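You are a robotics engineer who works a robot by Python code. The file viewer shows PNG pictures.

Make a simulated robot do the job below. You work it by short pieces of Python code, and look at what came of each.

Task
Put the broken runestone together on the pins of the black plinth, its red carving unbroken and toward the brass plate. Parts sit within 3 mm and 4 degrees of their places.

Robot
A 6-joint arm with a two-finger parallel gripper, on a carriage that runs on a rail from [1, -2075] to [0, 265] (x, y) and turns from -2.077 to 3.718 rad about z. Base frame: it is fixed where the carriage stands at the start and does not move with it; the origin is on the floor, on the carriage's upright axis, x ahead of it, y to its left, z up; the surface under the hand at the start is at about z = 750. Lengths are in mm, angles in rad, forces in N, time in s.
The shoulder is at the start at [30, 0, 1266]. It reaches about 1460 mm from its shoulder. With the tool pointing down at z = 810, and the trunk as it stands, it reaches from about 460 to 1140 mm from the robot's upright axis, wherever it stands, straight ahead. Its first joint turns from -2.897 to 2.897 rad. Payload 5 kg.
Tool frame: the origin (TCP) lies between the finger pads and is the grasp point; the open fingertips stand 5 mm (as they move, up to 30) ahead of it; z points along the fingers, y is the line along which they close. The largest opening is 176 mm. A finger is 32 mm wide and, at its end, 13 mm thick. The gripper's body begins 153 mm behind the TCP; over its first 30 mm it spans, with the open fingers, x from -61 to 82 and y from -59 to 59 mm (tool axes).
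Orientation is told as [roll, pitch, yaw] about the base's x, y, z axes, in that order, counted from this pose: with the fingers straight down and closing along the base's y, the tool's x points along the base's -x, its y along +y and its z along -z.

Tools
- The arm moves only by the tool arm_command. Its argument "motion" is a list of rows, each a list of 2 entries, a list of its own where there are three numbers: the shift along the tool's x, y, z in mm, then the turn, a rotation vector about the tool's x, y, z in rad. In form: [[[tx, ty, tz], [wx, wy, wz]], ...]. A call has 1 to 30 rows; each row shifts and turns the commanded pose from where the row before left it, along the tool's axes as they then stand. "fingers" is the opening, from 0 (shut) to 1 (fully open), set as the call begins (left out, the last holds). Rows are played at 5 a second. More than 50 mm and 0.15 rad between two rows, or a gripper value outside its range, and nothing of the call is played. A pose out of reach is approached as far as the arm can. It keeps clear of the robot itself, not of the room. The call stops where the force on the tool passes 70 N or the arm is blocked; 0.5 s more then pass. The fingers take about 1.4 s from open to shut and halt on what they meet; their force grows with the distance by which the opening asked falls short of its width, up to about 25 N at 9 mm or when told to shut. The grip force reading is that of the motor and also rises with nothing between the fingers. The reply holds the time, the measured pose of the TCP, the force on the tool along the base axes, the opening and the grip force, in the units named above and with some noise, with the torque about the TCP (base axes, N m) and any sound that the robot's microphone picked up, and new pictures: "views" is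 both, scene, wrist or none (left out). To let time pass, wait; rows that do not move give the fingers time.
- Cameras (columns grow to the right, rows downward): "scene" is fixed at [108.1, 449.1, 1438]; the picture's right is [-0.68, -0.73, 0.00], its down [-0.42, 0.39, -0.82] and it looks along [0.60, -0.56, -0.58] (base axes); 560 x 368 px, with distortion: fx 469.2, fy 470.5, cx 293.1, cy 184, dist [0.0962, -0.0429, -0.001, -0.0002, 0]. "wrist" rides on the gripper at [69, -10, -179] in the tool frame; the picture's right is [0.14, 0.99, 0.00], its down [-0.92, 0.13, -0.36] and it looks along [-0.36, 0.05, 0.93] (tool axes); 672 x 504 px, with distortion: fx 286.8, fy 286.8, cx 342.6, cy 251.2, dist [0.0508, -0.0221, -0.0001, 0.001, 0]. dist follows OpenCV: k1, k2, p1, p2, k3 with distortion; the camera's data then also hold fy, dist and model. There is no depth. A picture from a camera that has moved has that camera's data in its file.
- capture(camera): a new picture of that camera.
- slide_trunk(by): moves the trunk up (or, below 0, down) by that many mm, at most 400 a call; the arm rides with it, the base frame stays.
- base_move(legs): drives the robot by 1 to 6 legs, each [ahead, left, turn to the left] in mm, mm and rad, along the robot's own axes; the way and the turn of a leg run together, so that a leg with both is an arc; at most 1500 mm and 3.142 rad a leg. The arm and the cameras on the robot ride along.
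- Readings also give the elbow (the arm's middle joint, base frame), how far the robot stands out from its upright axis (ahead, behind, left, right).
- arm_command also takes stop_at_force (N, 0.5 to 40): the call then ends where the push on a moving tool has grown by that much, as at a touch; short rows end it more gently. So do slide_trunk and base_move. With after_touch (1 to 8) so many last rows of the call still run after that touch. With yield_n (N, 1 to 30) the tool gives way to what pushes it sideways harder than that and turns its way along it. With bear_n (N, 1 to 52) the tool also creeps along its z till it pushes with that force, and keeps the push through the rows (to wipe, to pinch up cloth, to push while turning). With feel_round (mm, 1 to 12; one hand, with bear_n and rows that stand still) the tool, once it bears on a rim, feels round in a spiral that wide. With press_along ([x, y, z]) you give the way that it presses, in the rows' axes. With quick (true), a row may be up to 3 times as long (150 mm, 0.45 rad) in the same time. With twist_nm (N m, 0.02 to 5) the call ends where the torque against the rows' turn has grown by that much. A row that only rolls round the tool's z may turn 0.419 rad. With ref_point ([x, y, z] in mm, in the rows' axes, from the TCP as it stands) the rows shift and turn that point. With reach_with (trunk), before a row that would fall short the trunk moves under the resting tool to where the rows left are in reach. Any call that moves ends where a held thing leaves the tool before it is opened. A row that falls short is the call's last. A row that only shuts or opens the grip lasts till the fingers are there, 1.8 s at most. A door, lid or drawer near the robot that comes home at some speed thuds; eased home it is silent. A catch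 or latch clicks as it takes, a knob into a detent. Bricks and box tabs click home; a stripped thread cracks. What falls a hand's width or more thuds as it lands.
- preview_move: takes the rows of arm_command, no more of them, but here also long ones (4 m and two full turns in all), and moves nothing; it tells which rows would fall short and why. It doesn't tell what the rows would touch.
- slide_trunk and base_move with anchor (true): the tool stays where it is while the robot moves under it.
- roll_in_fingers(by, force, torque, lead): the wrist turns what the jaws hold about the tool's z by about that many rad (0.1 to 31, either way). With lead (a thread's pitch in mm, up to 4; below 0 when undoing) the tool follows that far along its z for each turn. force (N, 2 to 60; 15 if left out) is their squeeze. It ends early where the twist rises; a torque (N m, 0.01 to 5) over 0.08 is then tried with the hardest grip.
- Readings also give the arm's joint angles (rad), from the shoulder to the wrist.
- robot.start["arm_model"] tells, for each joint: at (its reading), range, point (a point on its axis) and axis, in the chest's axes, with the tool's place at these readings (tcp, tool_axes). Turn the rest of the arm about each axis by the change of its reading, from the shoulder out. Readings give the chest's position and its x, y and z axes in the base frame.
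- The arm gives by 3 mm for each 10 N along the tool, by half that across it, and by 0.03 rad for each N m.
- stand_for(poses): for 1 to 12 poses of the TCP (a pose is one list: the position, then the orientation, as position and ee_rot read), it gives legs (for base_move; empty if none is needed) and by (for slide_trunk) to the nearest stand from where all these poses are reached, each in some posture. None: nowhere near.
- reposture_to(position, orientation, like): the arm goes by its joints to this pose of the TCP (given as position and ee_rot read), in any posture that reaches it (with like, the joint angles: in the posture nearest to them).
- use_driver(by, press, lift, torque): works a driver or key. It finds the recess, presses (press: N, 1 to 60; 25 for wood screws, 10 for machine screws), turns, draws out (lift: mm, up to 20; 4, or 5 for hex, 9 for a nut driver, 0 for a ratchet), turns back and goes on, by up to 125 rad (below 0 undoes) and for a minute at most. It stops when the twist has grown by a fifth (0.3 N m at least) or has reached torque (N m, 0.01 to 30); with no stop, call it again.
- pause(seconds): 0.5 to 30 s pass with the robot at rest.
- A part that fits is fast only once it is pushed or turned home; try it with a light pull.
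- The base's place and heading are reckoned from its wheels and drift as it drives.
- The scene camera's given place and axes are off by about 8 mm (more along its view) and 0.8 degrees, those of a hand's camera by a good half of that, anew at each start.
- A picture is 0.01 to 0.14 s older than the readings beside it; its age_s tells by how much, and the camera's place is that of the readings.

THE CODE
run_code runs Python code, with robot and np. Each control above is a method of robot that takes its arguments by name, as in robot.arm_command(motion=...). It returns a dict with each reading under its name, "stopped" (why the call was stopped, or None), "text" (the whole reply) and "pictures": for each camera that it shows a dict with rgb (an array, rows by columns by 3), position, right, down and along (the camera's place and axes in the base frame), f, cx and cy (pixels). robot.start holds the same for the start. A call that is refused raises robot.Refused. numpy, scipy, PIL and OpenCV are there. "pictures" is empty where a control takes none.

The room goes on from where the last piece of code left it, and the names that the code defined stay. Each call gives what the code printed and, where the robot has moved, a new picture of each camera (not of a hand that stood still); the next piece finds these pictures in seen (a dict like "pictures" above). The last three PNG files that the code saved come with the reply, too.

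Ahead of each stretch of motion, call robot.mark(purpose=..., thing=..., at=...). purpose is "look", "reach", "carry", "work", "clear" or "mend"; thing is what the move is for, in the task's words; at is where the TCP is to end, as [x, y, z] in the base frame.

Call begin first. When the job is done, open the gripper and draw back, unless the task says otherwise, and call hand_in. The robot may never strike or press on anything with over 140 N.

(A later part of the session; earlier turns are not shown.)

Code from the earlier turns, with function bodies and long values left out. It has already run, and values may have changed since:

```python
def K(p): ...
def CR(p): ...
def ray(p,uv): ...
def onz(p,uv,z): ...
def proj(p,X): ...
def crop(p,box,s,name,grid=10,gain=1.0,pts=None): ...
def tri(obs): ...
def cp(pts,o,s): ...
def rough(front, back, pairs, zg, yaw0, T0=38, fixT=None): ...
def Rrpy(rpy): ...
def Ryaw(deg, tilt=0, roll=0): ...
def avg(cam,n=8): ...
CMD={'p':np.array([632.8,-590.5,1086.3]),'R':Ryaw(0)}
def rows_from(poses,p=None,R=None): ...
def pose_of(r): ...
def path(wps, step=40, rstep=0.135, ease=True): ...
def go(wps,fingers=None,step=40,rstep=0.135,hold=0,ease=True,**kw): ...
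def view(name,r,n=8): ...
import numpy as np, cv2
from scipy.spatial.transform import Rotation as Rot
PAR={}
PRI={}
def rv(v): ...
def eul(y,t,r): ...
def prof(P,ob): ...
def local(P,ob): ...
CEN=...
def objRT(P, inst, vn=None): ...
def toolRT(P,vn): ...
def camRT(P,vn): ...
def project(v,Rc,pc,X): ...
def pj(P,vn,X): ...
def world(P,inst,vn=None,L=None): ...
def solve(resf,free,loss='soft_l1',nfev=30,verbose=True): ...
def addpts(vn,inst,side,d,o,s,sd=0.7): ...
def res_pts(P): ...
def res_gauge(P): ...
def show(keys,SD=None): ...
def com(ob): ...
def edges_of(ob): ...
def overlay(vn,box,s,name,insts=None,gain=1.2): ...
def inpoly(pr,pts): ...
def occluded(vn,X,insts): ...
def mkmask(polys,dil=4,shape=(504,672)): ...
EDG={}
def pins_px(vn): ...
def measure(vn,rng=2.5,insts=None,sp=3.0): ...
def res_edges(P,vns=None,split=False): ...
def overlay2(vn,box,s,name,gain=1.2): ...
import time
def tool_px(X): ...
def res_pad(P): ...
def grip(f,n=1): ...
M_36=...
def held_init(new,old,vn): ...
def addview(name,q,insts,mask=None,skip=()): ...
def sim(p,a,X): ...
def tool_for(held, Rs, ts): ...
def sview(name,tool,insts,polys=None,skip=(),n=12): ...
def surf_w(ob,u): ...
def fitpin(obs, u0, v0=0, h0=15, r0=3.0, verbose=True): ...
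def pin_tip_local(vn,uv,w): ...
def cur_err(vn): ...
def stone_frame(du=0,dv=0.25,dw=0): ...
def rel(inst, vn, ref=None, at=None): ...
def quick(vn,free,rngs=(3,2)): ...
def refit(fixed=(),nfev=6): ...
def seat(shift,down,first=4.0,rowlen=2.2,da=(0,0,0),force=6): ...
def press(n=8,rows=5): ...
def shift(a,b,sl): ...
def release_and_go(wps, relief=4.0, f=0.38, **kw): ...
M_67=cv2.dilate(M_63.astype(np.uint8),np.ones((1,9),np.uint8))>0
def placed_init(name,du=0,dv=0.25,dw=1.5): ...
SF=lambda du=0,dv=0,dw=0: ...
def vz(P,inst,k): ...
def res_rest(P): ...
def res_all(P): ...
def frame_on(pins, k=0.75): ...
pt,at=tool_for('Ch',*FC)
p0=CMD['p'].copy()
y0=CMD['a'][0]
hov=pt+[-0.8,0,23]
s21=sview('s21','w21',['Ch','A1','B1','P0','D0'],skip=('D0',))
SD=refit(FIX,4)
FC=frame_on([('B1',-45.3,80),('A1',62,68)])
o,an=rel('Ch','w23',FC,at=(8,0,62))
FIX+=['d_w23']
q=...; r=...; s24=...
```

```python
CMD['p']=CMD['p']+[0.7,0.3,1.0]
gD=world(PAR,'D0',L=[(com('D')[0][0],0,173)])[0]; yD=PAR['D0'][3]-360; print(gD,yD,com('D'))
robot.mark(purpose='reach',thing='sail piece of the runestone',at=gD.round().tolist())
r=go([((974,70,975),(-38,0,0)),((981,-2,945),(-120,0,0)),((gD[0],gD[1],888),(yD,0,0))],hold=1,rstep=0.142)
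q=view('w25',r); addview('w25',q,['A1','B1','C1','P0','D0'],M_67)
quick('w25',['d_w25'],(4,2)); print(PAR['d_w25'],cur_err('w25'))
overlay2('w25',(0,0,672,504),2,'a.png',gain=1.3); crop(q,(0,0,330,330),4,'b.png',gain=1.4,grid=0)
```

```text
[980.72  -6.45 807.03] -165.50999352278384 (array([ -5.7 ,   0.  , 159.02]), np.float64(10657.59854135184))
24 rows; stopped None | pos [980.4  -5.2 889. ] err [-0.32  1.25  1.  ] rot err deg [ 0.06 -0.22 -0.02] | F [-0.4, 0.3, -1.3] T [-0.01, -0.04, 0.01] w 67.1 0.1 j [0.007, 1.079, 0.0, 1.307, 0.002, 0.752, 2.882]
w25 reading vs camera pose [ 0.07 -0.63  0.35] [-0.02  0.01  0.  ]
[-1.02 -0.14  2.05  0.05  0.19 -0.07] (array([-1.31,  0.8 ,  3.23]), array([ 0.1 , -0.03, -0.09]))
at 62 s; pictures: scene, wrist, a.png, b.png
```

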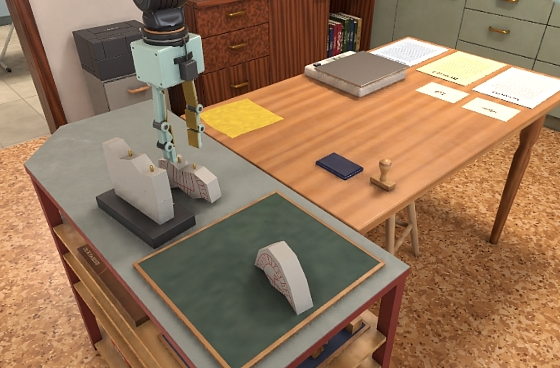

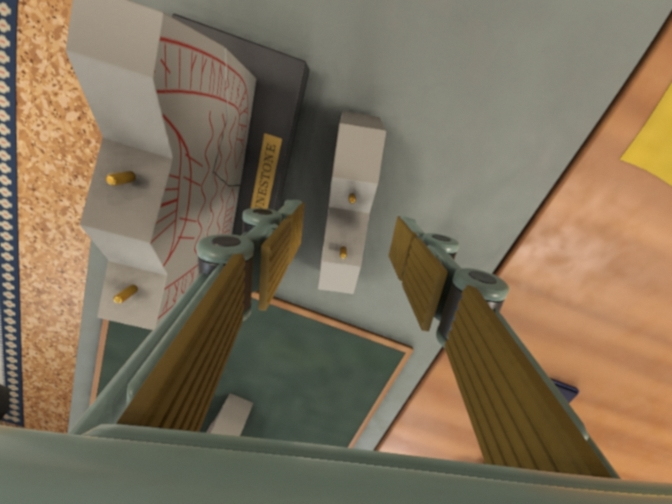

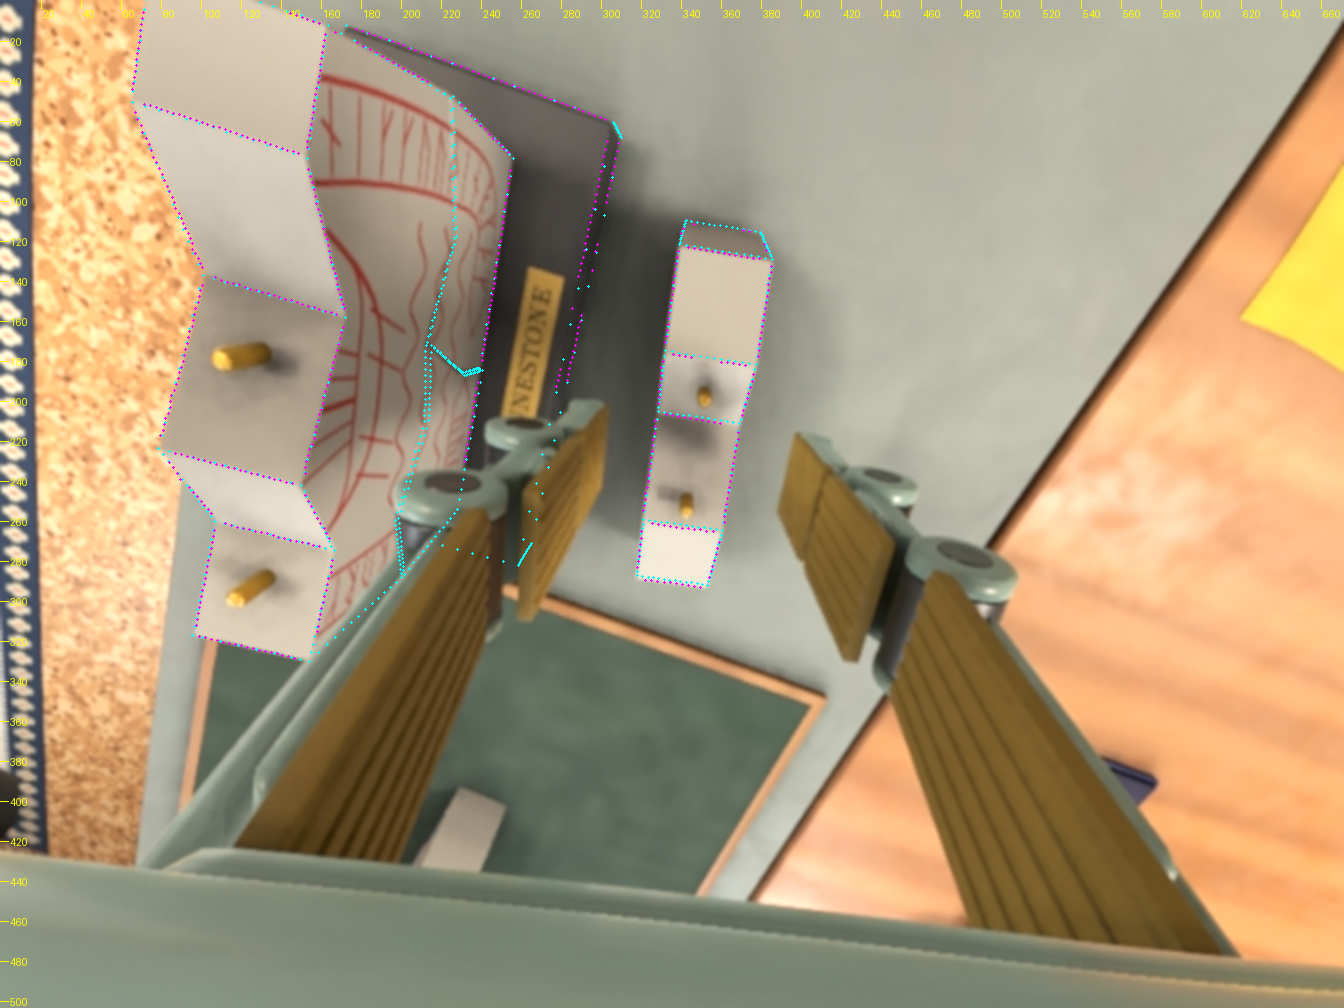

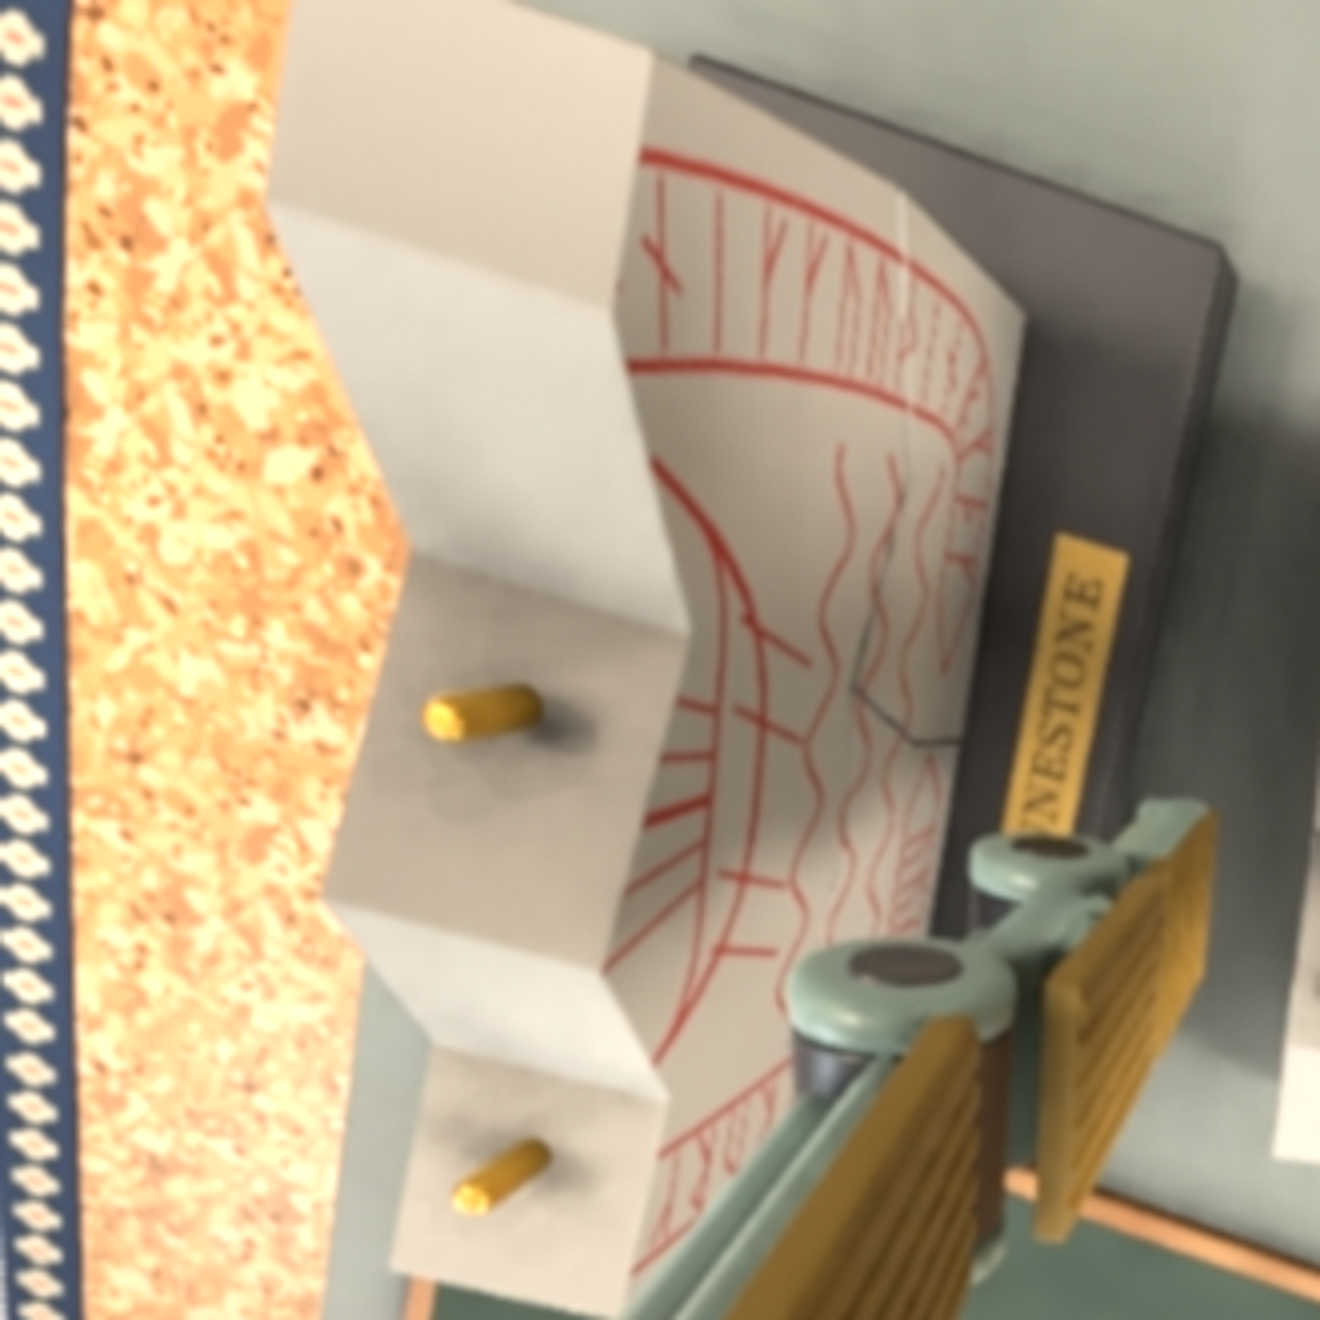

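```python
s24['mask']=mkmask([[(88,100),(155,100),(153,139),(136,136),(133,100),(112,110),(118,152),(108,153),(100,145),(88,130)]],1,(368,560)); s24['skip']=('D0','P0')
measure('s24',1.5); measure('w24',2)
t=time.time(); SD=refit(FIX,5); print(time.time()-t); show(['mount','A1','B1','C1','D0','d_w25'],SD)
for k,c in (('A1',(45,0,0)),('B1',(-45,0,0)),('C1',(0,0,95))): print(k,rel(k,None,SF(),at=c))
gD=world(PAR,'D0',L=[(com('D')[0][0],0,173)])[0]; yD=PAR['D0'][3]-360; e,er=cur_err('w25'); print(gD,e,er)
r=go([(gD-e*[.7,.7,.5],(yD,0,0))],step=24,hold=1)
q=view('w26',r); addview('w26',q,['A1','B1','C1','P0','D0'],M_67)
quick('w26',['d_w26'],(4,2)); Rt,pt=toolRT(PAR,'w26'); R,t=objRT(PAR,'D0'); loc=R.T@(pt-t); print('TCP in piece',loc,cur_err('w26'))
def held_init2(new,old,vn):
    R,t=objRT(PAR,old); Rt,pt=toolRT(PAR,vn); F=np.diag([-1.,1,-1])
    Rh=F@Rt.T@R; c=F@Rt.T@(t+R@CEN[old[0]]-pt); y,tl,ro=Rot.from_matrix(Rh).as_euler('ZYX',degrees=True)
    print(new,'from the rest pose',c,y,tl,ro); return c,y,tl,ro
if abs(loc[1])<2.5 and r['stopped'] is None:
    r=grip(0.0); q=view('w27',r); addview('w27',q,['Dh','A1','B1','C1','P0'],M_36)
    c,y,tl,ro=held_init2('Dh','D0','w26')
    PAR['Dh']=np.array([c[0],0.3,c[2],0,tl,0]); PRI['Dh']=(PAR['Dh'].copy(),np.array([2,.5,2,.25,1,.25]))
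    quick('w27',['d_w27','Dh']); print(PAR['Dh'],PAR['d_w27'])
    overlay2('w27',(0,0,500,440),2.6,'a.png',gain=1.3)
```

```text
cost 708.7 n 8037
59.61969065666199
mount [-6.9  -1.56  3.27  0.33 -0.36 -0.5 ] ('+-', array([0.19, 0.16, 0.71, 0.03, 0.04, 0.04]))
A1 [1008.81  122.29  811.24    6.23    0.01   -0.05] ('+-', array([0.23, 0.18, 0.74, 0.09, 0.05, 0.05]))
B1 [918.48 111.82 812.18   5.75   0.     0.05] ('+-', array([0.25, 0.17, 0.73, 0.1 , 0.05, 0.05]))
C1 [964.05 117.16 877.06   6.47   0.33  -0.2 ] ('+-', array([0.29, 0.19, 0.75, 0.06, 0.15, 0.08]))
D0 [975.21  -7.77 799.02 194.52   3.36   0.01] ('+-', array([0.37, 0.18, 0.78, 0.05, 0.18, 0.04]))
d_w25 [-0.39 -0.13  0.39  0.14  0.14 -0.  ] ('+-', array([0.23, 0.21, 0.21, 0.06, 0.08, 0.04]))
A1 (array([ 0.1 ,  0.16, -0.31]), array([ 0.19,  0.01, -0.06]))
B1 (array([-0.82, -0.69,  0.62]), array([-0.29,  0.  ,  0.05]))
C1 (array([ 0.06, -0.2 ,  0.5 ]), array([ 0.42,  0.32, -0.2 ]))
[980.81  -6.32 807.37] [-0.68  0.8   1.57] [ 0.19 -0.08 -0.02]
6 rows; stopped None | pos [979.   -5.6 808.1] err [-2.28  1.29  1.52] rot err deg [0.06 0.01 0.07] | F [-0.4, -0.6, 0.4] T [0.03, 0.02, -0.02] w 67.1 0.0 j [0.005, 1.175, 0.0, 1.278, 0.0, 0.691, 2.88]
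w26 reading vs camera pose [0.82 0.07 0.85] [0.02 0.07 0.  ]
TCP in piece [ -6.14  -1.26 173.53] (array([-0.94,  1.75,  1.3 ]), array([0.11, 0.09, 0.01]))
stopped None pos [979.   -5.7 808. ] err [-2.28  1.19  1.42] rot err [0.06 0.01 0.07] F [-0.7, -0.2, 0.0] T [-0.04, 0.06, 0.0] w 36.1 24.7
w27 reading vs camera pose [0.82 0.07 0.92] [ 0.02  0.03 -0.01]
Dh from the rest pose [ 5.62  1.28 -8.88] -0.0017684173436690216 3.4180326623650874 0.13667662808175038
[ 5.75  0.28 -8.86 -0.    3.24 -0.03] [ 0.71 -0.05 -0.12  0.17  0.06 -0.11]
at 65 s; pictures: scene, wrist, a.png
```

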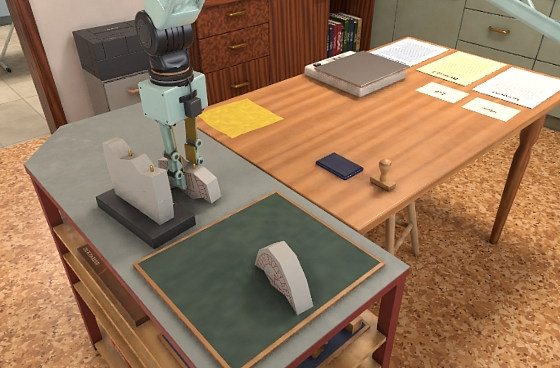

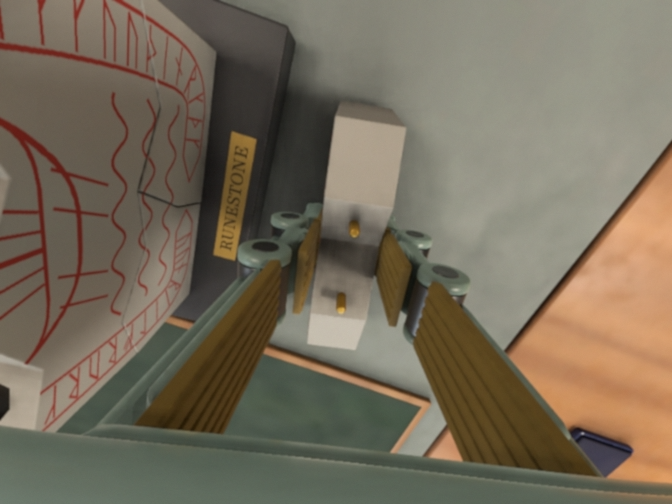

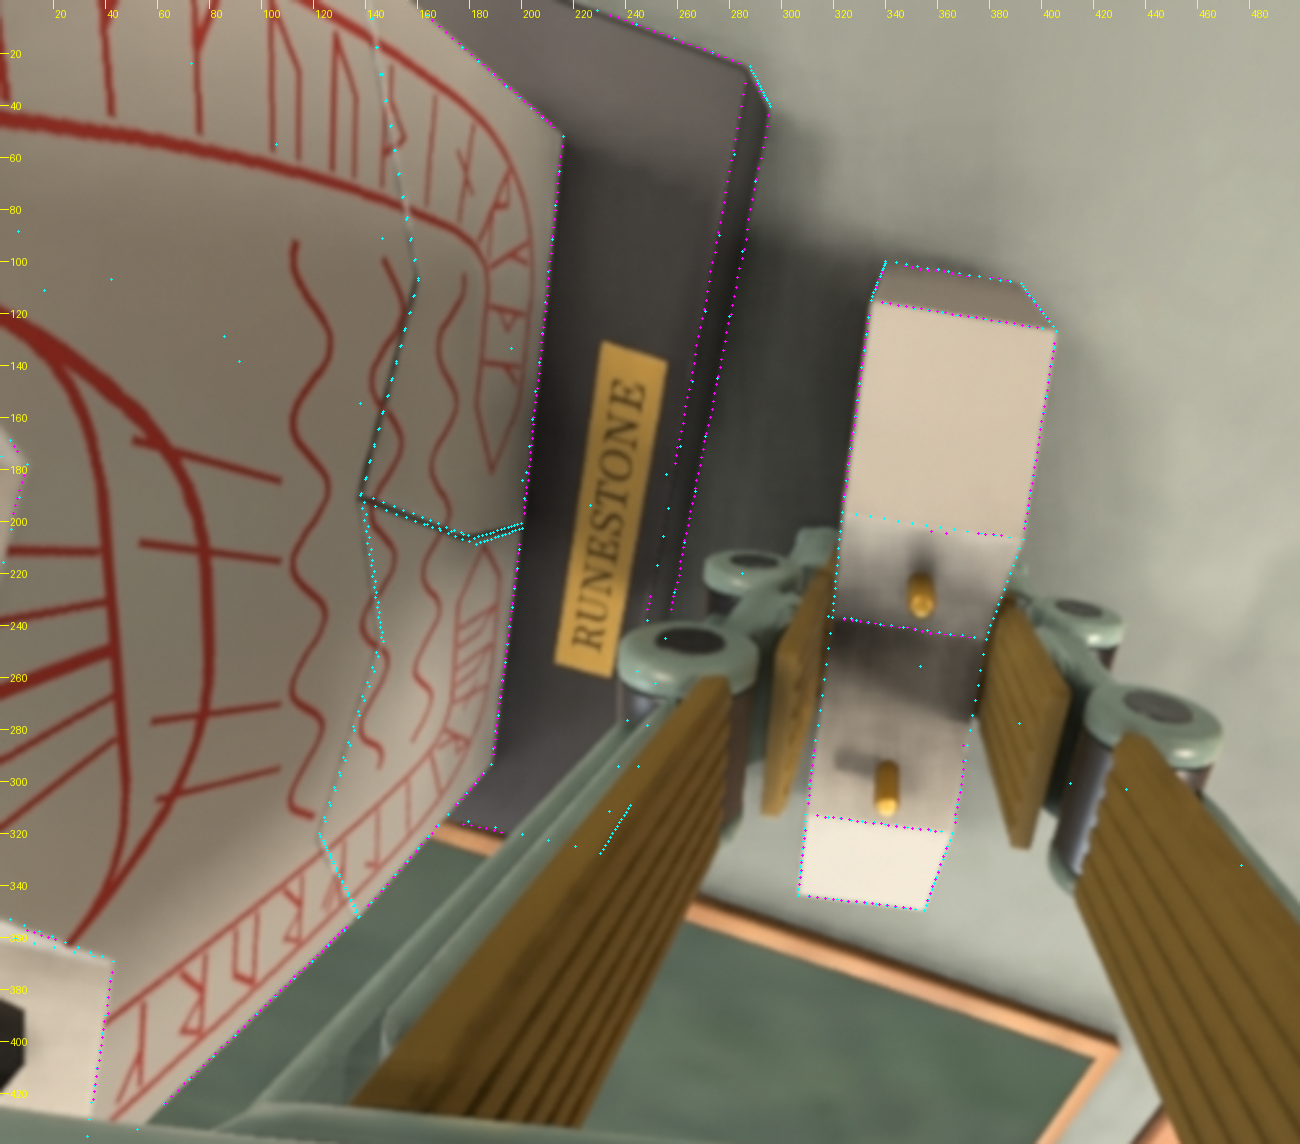

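```python
from scipy.spatial import cKDTree
def cloud(ob,sp=4):
    pr,T=prof(PAR,ob); P=[]
    for i in range(len(pr)):
        a,b=pr[i],pr[(i+1)%len(pr)]
        for t in np.linspace(0,1,int(np.linalg.norm(b-a)/sp)+2):
            for v in np.linspace(-T/2,T/2,int(T/sp/2)+2): P.append((*(a+t*(b-a)),v))
    P=np.array(P)[:,[0,2,1]]
    g=np.mgrid[pr[:,0].min():pr[:,0].max():sp,pr[:,1].min():pr[:,1].max():sp].reshape(2,-1).T; g=g[inpoly(pr,g)]
    P=np.r_[P,np.c_[g[:,0],np.full(len(g),T/2),g[:,1]],np.c_[g[:,0],np.full(len(g),-T/2),g[:,1]]]
    for u in {'C':(-66,9),'D':(-27,21)}.get(ob,()): P=np.r_[P,[(u,0,surf_w(ob,u)+h) for h in(5,10,16)]]
    return P
def clearance(held,others,ps):
    tree=cKDTree(np.concatenate([world(PAR,o,L=cloud(o[0])) for o in others]))
    x=PAR[held]; R=eul(*x[3:]); F=np.diag([-1.,1,-1]); L=((cloud(held[0])-CEN[held[0]])@R.T+x[:3])@F.T
    return [round(float(tree.query(L@Ryaw(*a).T+p)[0].min())) for p,a in ps]
for u in(-66,9): fitpin([('w25','C1'),('w24','C1'),('w19','C0')][:2],u)
FD=frame_on([('C1',-66,132),('C1',9,135)],k=.85)
pt,at=tool_for('Dh',*FD); print(pt,at)
CMD['p']=CMD['p']+[-0.8,1.0,1.0]
p0=CMD['p'].copy(); y0=CMD['a'][0]; hov=pt+[0,0,24]
wps=[(p0+[0,-4,50],(y0+3,0,0)),(p0+[-3,-22,130],(y0+50,0,0)),(p0+[-8,-8,200],(y0+105,-1,0)),((962,85,1012),(-14,at[1],0)),(hov+[0,-2,14],(at[0],at[1],0)),(hov,(at[0],at[1],0))]
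ps=path(wps,rstep=0.142); print(len(ps),clearance('Dh',['A1','B1','C1','P0'],ps))
print(robot.preview_move(motion=rows_from([(p,Ryaw(*a)) for p,a in ps]))['text'])
```

```text
C ['w25', 'w24'] u,v,top,r [-64.45   0.49 132.02   2.72] base 118.6
C ['w25', 'w24'] u,v,top,r [  9.65   0.45 138.82   2.75] base 124.6
pin offsets [array([ 0.27, -0.55,  0.87]), array([0.29, 0.01, 0.45])]
[958.05 116.34 955.74] [ 6.41 -3.24 -0.03]
24 [40, 56, 70, 64, 59, 54, 50, 46, 42, 41, 42, 47, 51, 52, 53, 53, 49, 42, 39, 41, 40, 36, 26, 8]
every row is in reach
at 65 s; pictures: scene, wrist
```

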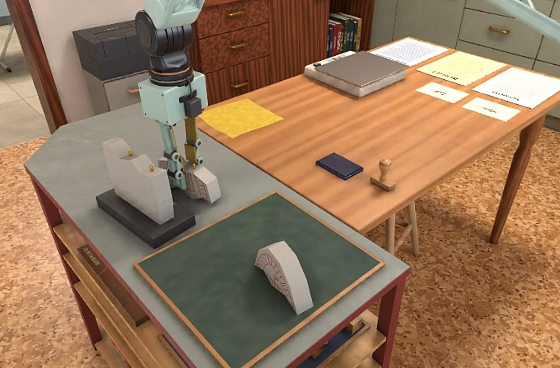

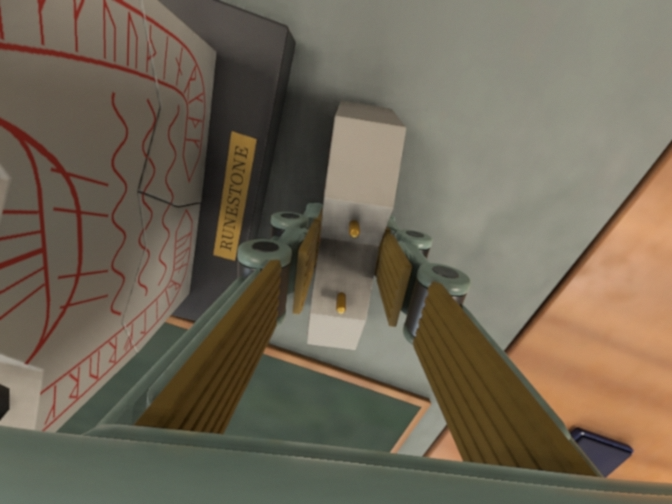

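```python
robot.mark(purpose='carry',thing='sail piece onto the pins of the ship piece',at=pt.round().tolist())
r=go(wps,hold=2,rstep=0.142)
q=view('w28',r); addview('w28',q,['Dh','A1','B1','C1','P0'],M_36)
quick('w28',['d_w28'],(4,2)); print(PAR['d_w28'],cur_err('w28'),rel('Dh','w28',FD,at=(-28,0,122)))
s28=sview('s28','w28',['Dh','A1','B1','C1','P0'])
overlay2('w28',(170,0,520,420),3,'a.png',gain=1.3); overlay2('s28',(80,90,210,255),7,'b.png',gain=1.3)
```

```text
26 rows; stopped None | pos [956.8 114.6 980. ] err [-1.25 -1.74  0.26] rot err deg [ 0.12 -0.07 -0.1 ] | F [0.0, 0.0, -6.4] T [0.01, -0.02, 0.0] w 36.1 24.6 j [-0.122, 0.939, 0.0, 1.419, 0.002, 0.726, 0.01]
w28 reading vs camera pose [ 0.09 -0.88 -0.54] [ 0.01 -0.02 -0.08]
[ 0.07  0.23 -0.15  0.04 -0.02 -0.02] (array([-1.13, -1.96, -0.17]), array([ 0.17, -0.11, -0.16])) (array([-1.23, -1.64, 23.79]), array([-0.16, -0.13,  0.12]))
at 71 s; pictures: scene, wrist, a.png, b.png
```

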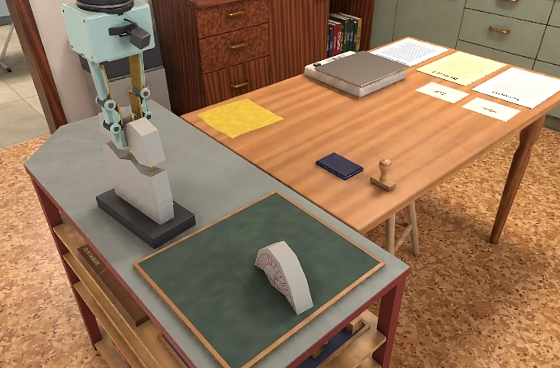

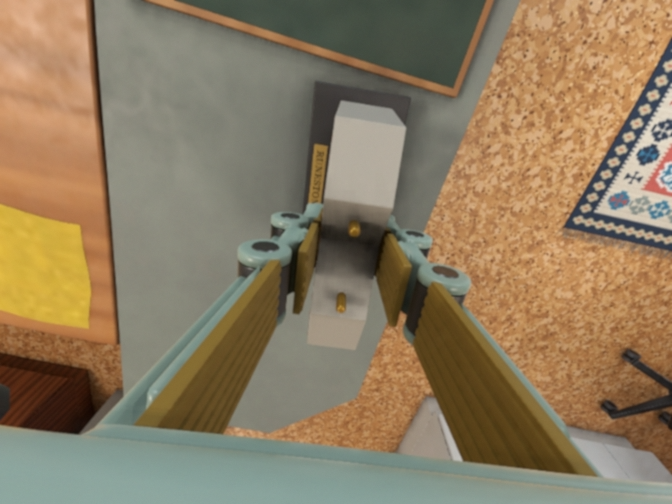

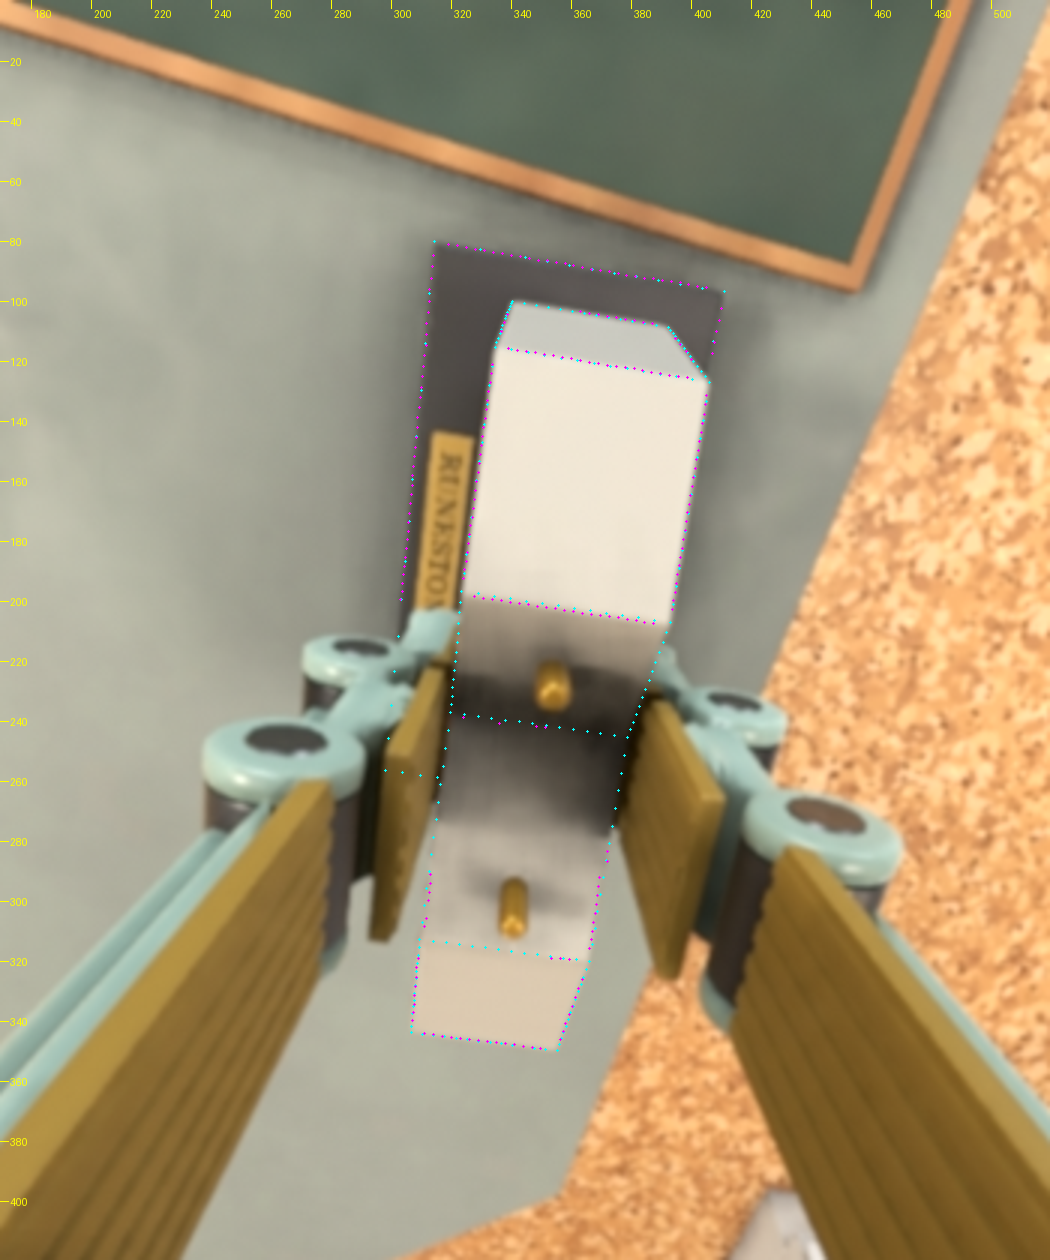

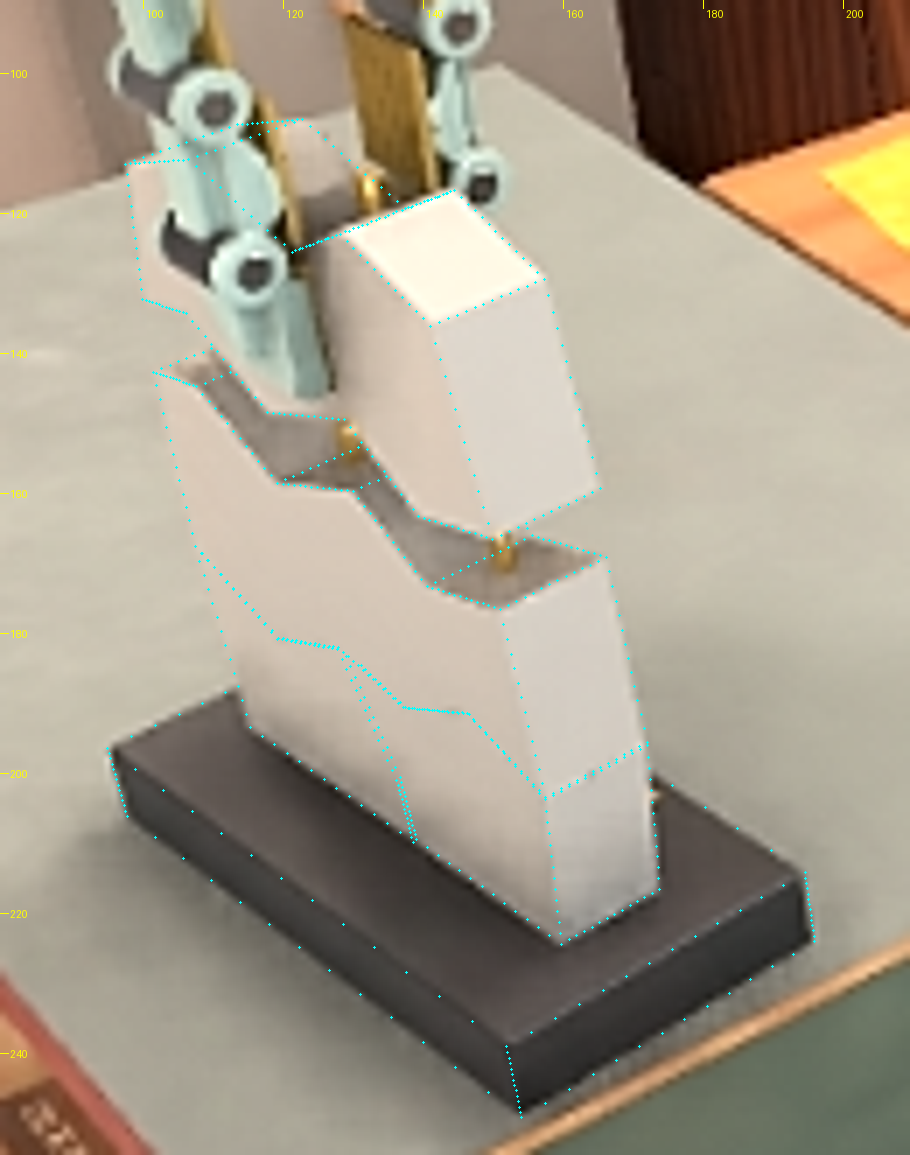

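```python
o,an=rel('Dh','w28',FD,at=(-28,0,122))
r=seat((-o[0],-o[1]*.8),o[2]+3.5,first=7,rowlen=2.4,da=(-an[0]*.7,0.15,0))
q=view('w29',r); addview('w29',q,['Dh','A1','B1','C1','P0'],M_36)
quick('w29',['d_w29']); print(PAR['d_w29'],rel('Dh','w29',FD,at=(-28,0,122))); EDG.pop('w29'); FIX+=['d_w29']
s29=sview('s29','w29',['Dh','A1','B1','C1','P0'])
overlay2('s29',(80,90,210,255),7,'b.png',gain=1.3); crop(s29,(80,90,210,255),7,'a.png',gain=1.3,grid=0)
```

```text
time_s: 73.5
position: [958.5, 117.6, 956.2]
ee_rot: [0.0, -0.055, 0.119]
wrist_force: [-1.8, 0.8, -3.4]
ft_torque: [-0.02, 0.04, -0.01]
gripper_width: 36.1
gripper_force: 24.6
joint angles: [-0.126, 0.965, 0.0, 1.415, -0.002, 0.705, 0.007]
elbow: [581.8, 69.1, 1596.3]
joints allow a turn about the tool's z of: [2.967, -2.967]
trunk travel left (down, up): [-233.0, 117.0]
robot x, y, heading: [0.2, 1.2, 0.003]
stands out: [1012.0, 247.0, 495.0, 2305.0]
chest position: [-0.1, -0.1, 1265.8]
chest axes: [[1.0, 0.0, -0.0001], [0.0, 1.0, 0.0], [0.0001, 0.0, 1.0]]
stopped in row 11: the force on the tool changed by as much as was asked; the commanded pose now lies on the row's line, as far along as the tool got
nominal end [959.13 117.78 952.45]
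w29 reading vs camera pose [-0.44 -1.71  0.45] [-0.03 -0.07 -0.01]
[ 0.05 -0.27 -0.07 -0.06 -0.01 -0.03] (array([ 0.25, -0.15,  0.64]), array([ 0.38,  0.05, -0.11]))
at 74 s; pictures: scene, wrist, b.png, a.png
```

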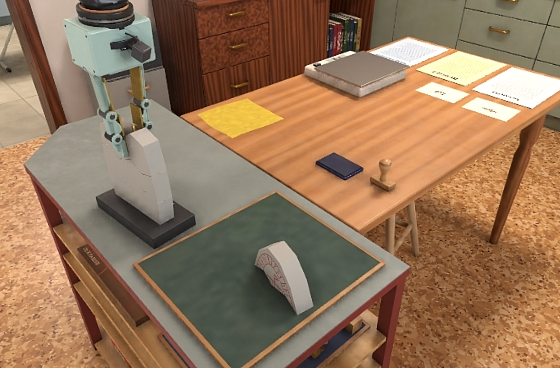

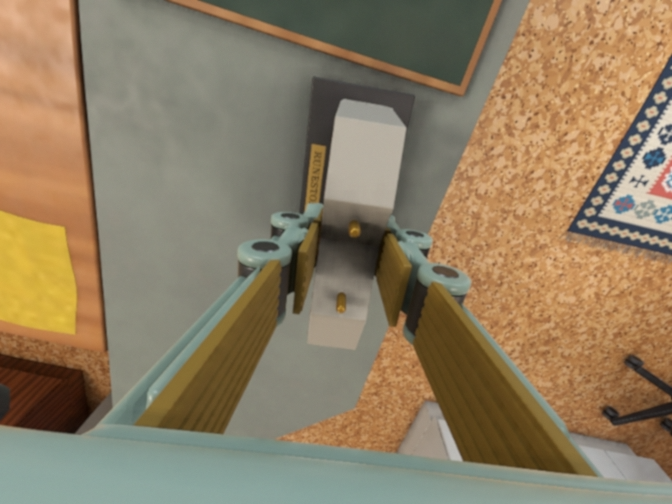

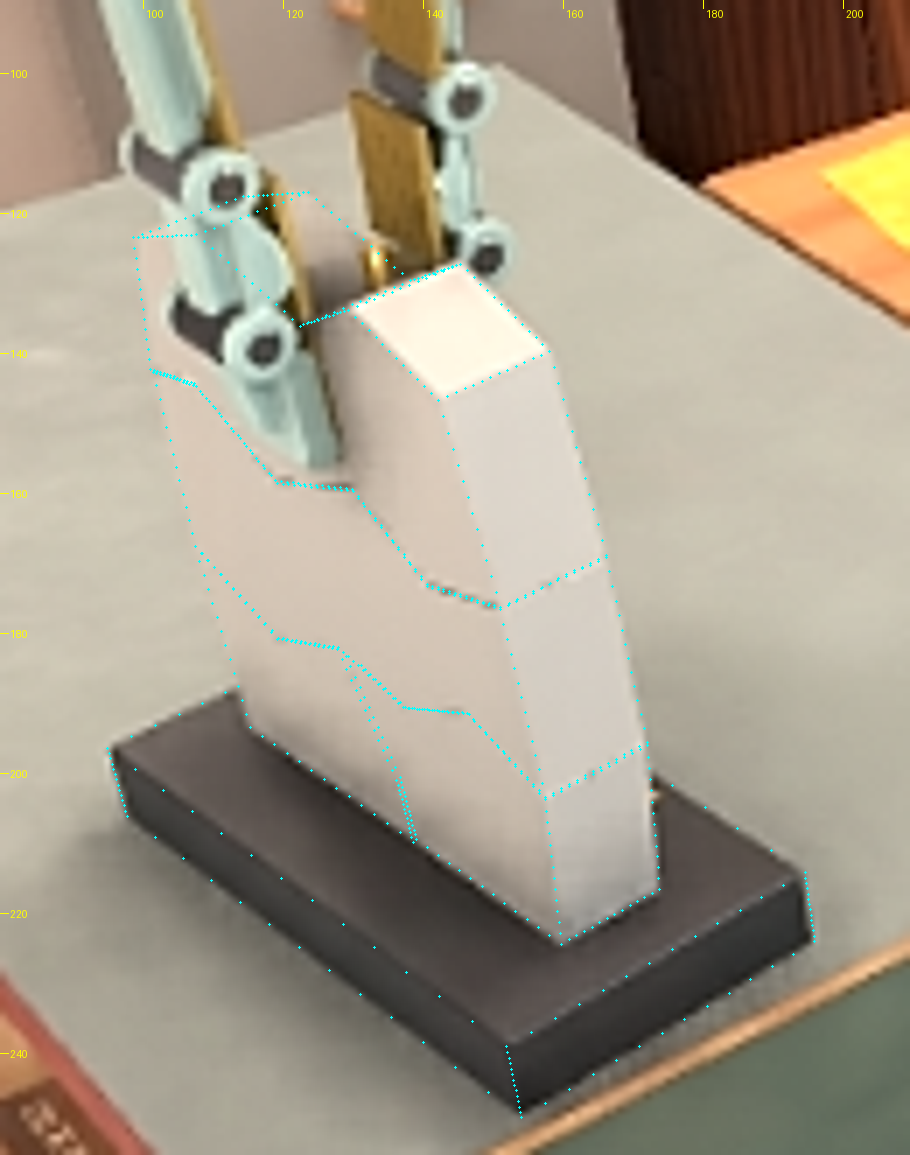

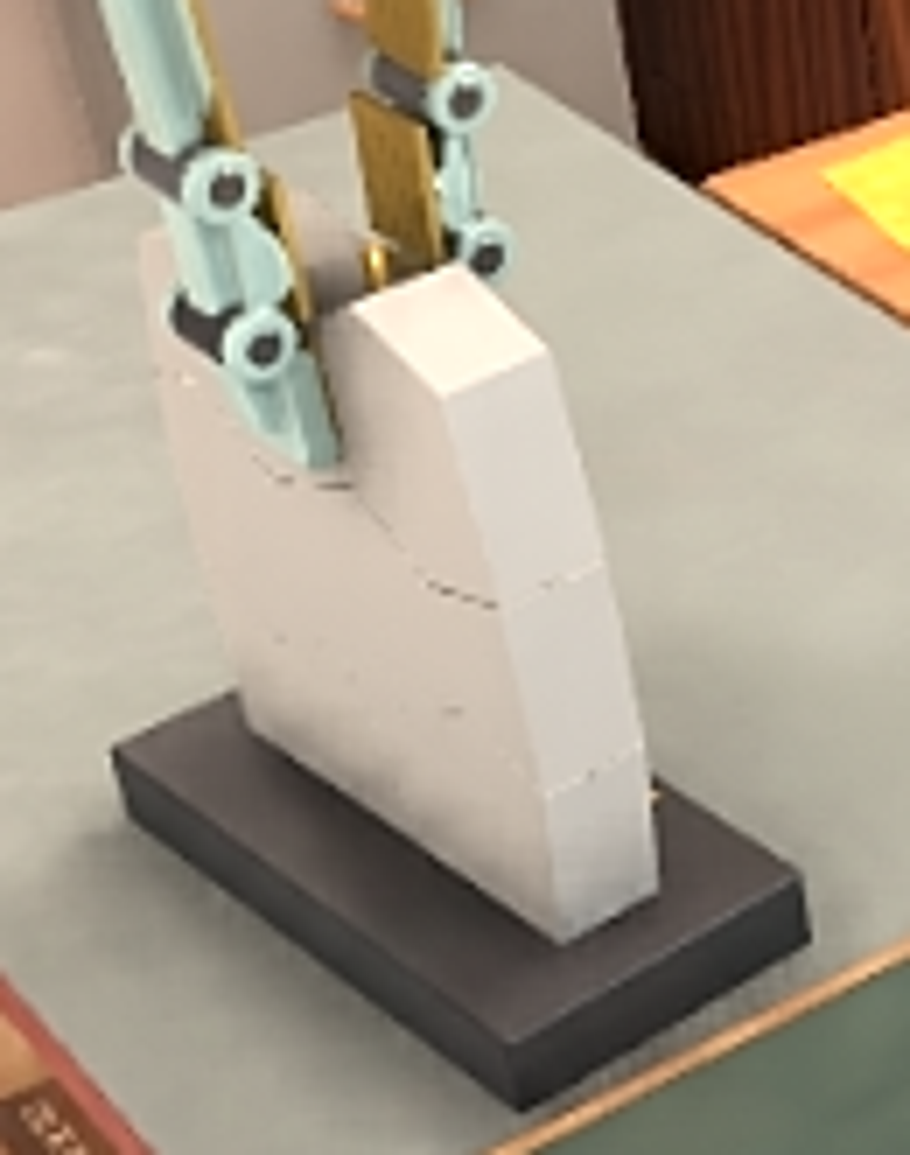

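```python
robot.mark(purpose='work',thing='sail piece, pressed home on the pins',at=[958,117,956])
r=robot.arm_command(motion=[[[0,0,0],[0,0,0]]]*4,bear_n=12,press_along=(CMD['R'].T@[0,0,-1]).tolist()); print(r['text'])
q=view('w30',r); addview('w30',q,['Dh','A1','B1','C1','P0'],M_36)
quick('w30',['d_w30']); o,an=rel('Dh','w30',FD,at=(-28,0,122)); print(o,an); EDG.pop('w30'); FIX+=['d_w30']
if o[2]<1.5:
    CMD['p']=np.r_[CMD['p'][:2],r['position'][2]-5.0]
    robot.mark(purpose='clear',thing='sail piece',at=[958,117,1040])
    r=release_and_go([(CMD['p']+[0,0,90],(CMD['a'][0],0,0))],relief=4.5,step=36)
    placed_init('D1',0.3,0.2,2.3); PRI['D1'][1][4:]=[.3,.15]
    q=view('w31',r); addview('w31',q,['A1','B1','C1','D1','P0'],M_67)
    s31=sview('s31','w31',['A1','B1','C1','D1','P0'])
    quick('w31',['d_w31','D1']); print(rel('D1',None,SF()))
    overlay2('w31',(170,40,520,400),3,'a.png',gain=1.3); overlay2('s31',(80,90,210,255),7,'b.png',gain=1.3)
```

```text
time_s: 74.5
position: [958.3, 117.6, 956.1]
ee_rot: [-0.002, -0.057, 0.119]
wrist_force: [-4.6, -1.9, 8.8]
mean force: [-2.77, -0.69, 4.11]
ft_torque: [-0.12, 0.16, -0.06]
gripper_width: 36.1
gripper_force: 24.6
joint angles: [-0.126, 0.967, 0.0, 1.414, -0.002, 0.705, 0.009]
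elbow: [585.1, 71.1, 1599.0]
joints allow a turn about the tool's z of: [2.967, -2.967]
trunk travel left (down, up): [-233.0, 117.0]
robot x, y, heading: [0.2, 1.2, 0.003]
stands out: [1011.0, 247.0, 495.0, 2305.0]
chest position: [-0.2, -0.8, 1265.3]
chest axes: [[1.0, -0.0001, 0.0006], [0.0001, 1.0, 0.0001], [-0.0006, -0.0001, 1.0]]
w30 reading vs camera pose [-0.34 -1.66  0.48] [0.02 0.02 0.  ]
[ 0.09 -0.05  0.51] [ 0.37 -0.01 -0.18]
8 rows; stopped None | pos [ 957.1  115.9 1041.2] err [-2.03 -1.88  0.1 ] rot err deg [-0.06 -0.01  0.29] | F [-0.6, 0.6, -0.3] w 66.9 j [-0.124, 0.906, 0.0, 1.335, -0.002, 0.899, 0.007]
w31 reading vs camera pose [ 0.07 -0.19  0.37] [-0.13  0.07 -0.03]
(array([-0.15,  0.23,  2.18]), array([ 0.69,  0.46, -0.05]))
at 77 s; pictures: scene, wrist, a.png, b.png
```

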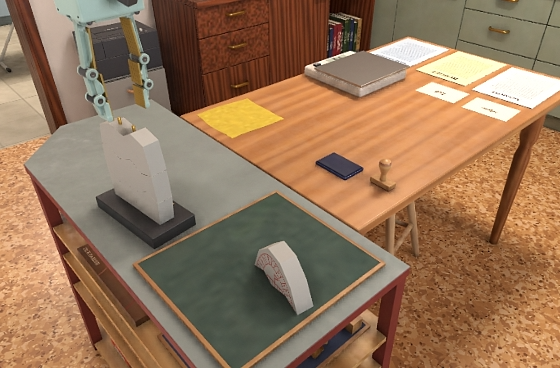

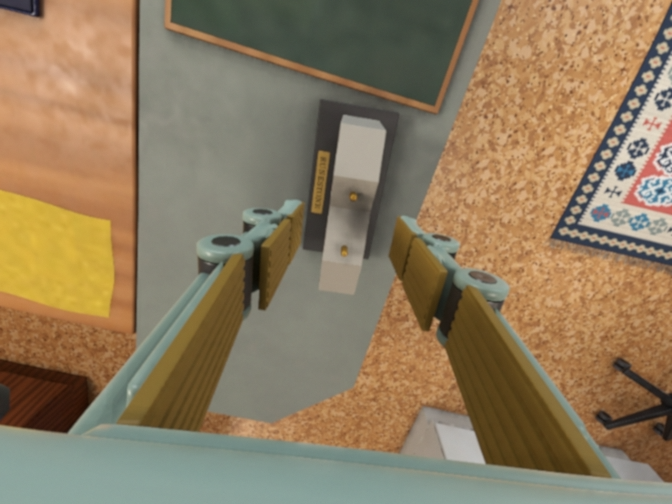

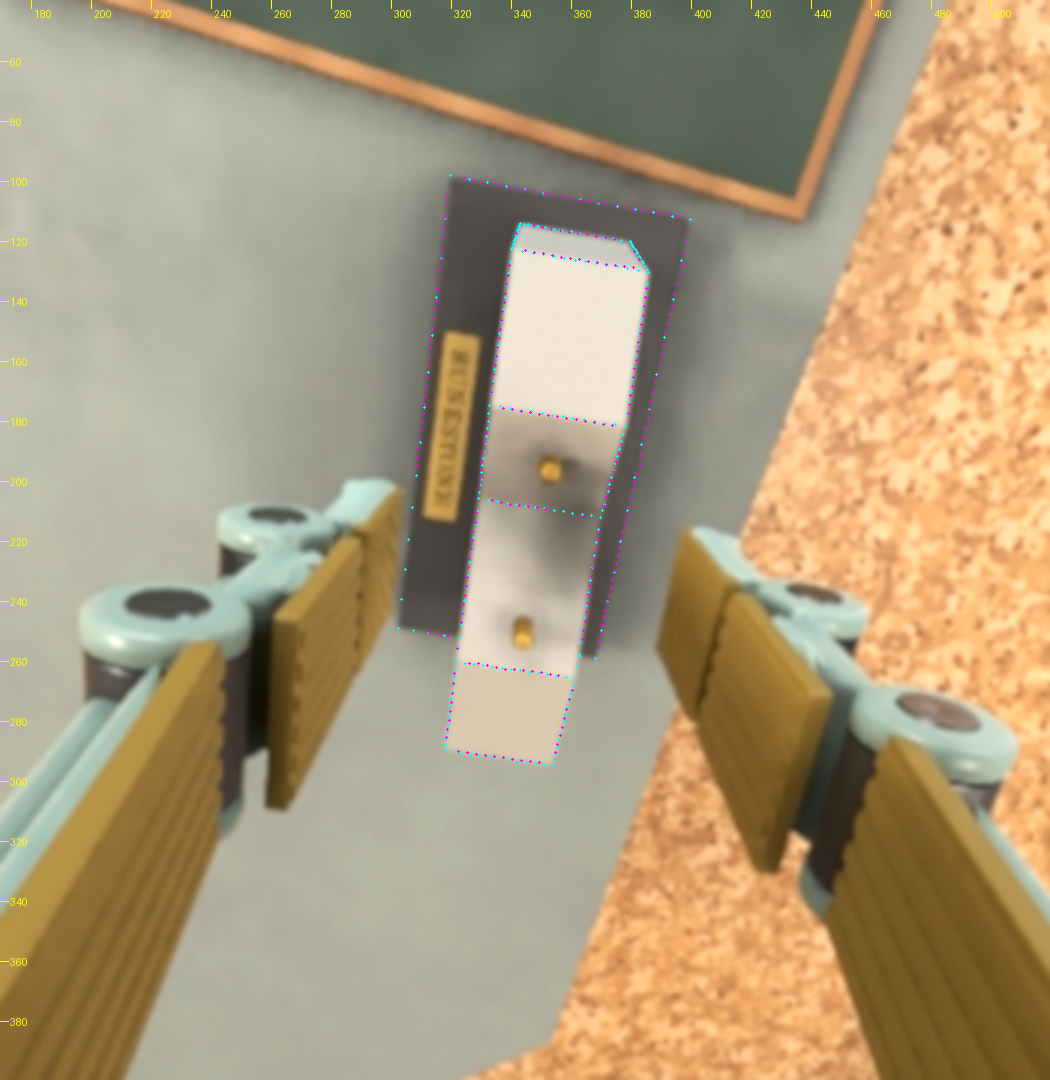

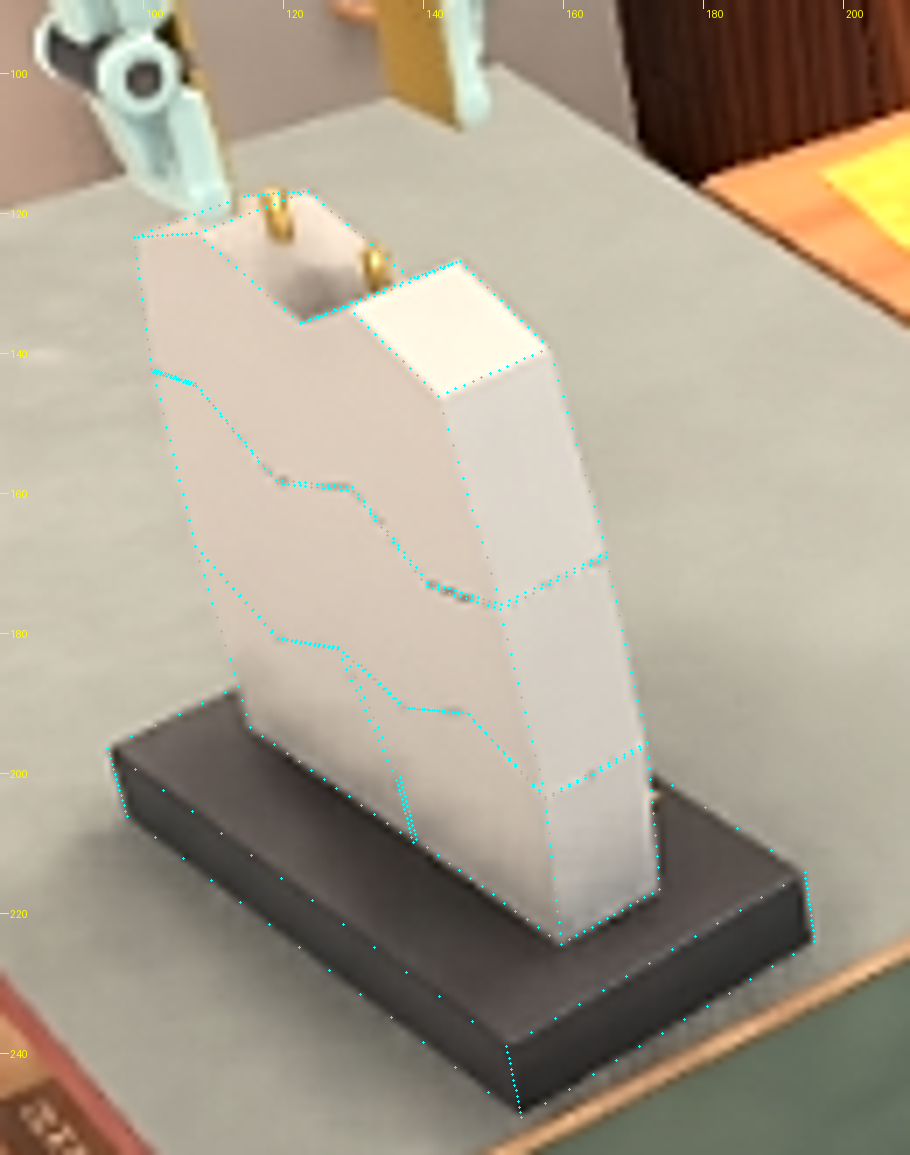

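```python
CMD['p']=CMD['p']+[-1.5,-1.5,0]
gE=world(PAR,'E0',L=[(com('E')[0][0],0,237)])[0]; yE=PAR['E0'][3]; print(gE,yE,com('E'))
robot.mark(purpose='reach',thing='arched top piece of the runestone',at=gE.round().tolist())
r=go([((850,92,1040),(38,0,0)),((660,42,960),(130,0,0)),((gE[0],gE[1],893),(yE,0,0))],hold=1,rstep=0.142)
q=view('w32',r); addview('w32',q,['E0'],M_67)
quick('w32',['d_w32'],(4,2)); print(PAR['d_w32'],cur_err('w32'))
s32=sview('s32','w32',['A1','B1','C1','D1','P0'])
overlay2('w32',(170,40,520,400),3,'a.png',gain=1.3); overlay2('s32',(80,90,210,255),7,'b.png',gain=1.3)
```

```text
[593.22  29.9  810.9 ] 171.93869328162637 (array([ -3.37,   0.  , 224.83]), np.float64(7990.449885466241))
23 rows; stopped None | pos [596.4  29.9 892.5] err [ 3.18 -0.   -0.5 ] rot err deg [-0.04 -0.28  0.58] | F [0.2, 0.0, -0.3] T [-0.02, 0.02, 0.01] w 66.9 0.1 j [-0.054, 0.787, 0.0, 2.295, -0.002, 0.052, -2.953]
w32 reading vs camera pose [-0.44  0.44  0.68] [ 0.04 -0.14 -0.21]
[-0.53 -0.15 -0.38 -0.03 -0.04 -0.05] (array([ 2.43,  0.06, -0.54]), array([-0.04, -0.39,  0.42]))
at 81 s; pictures: scene, wrist, a.png, b.png
```

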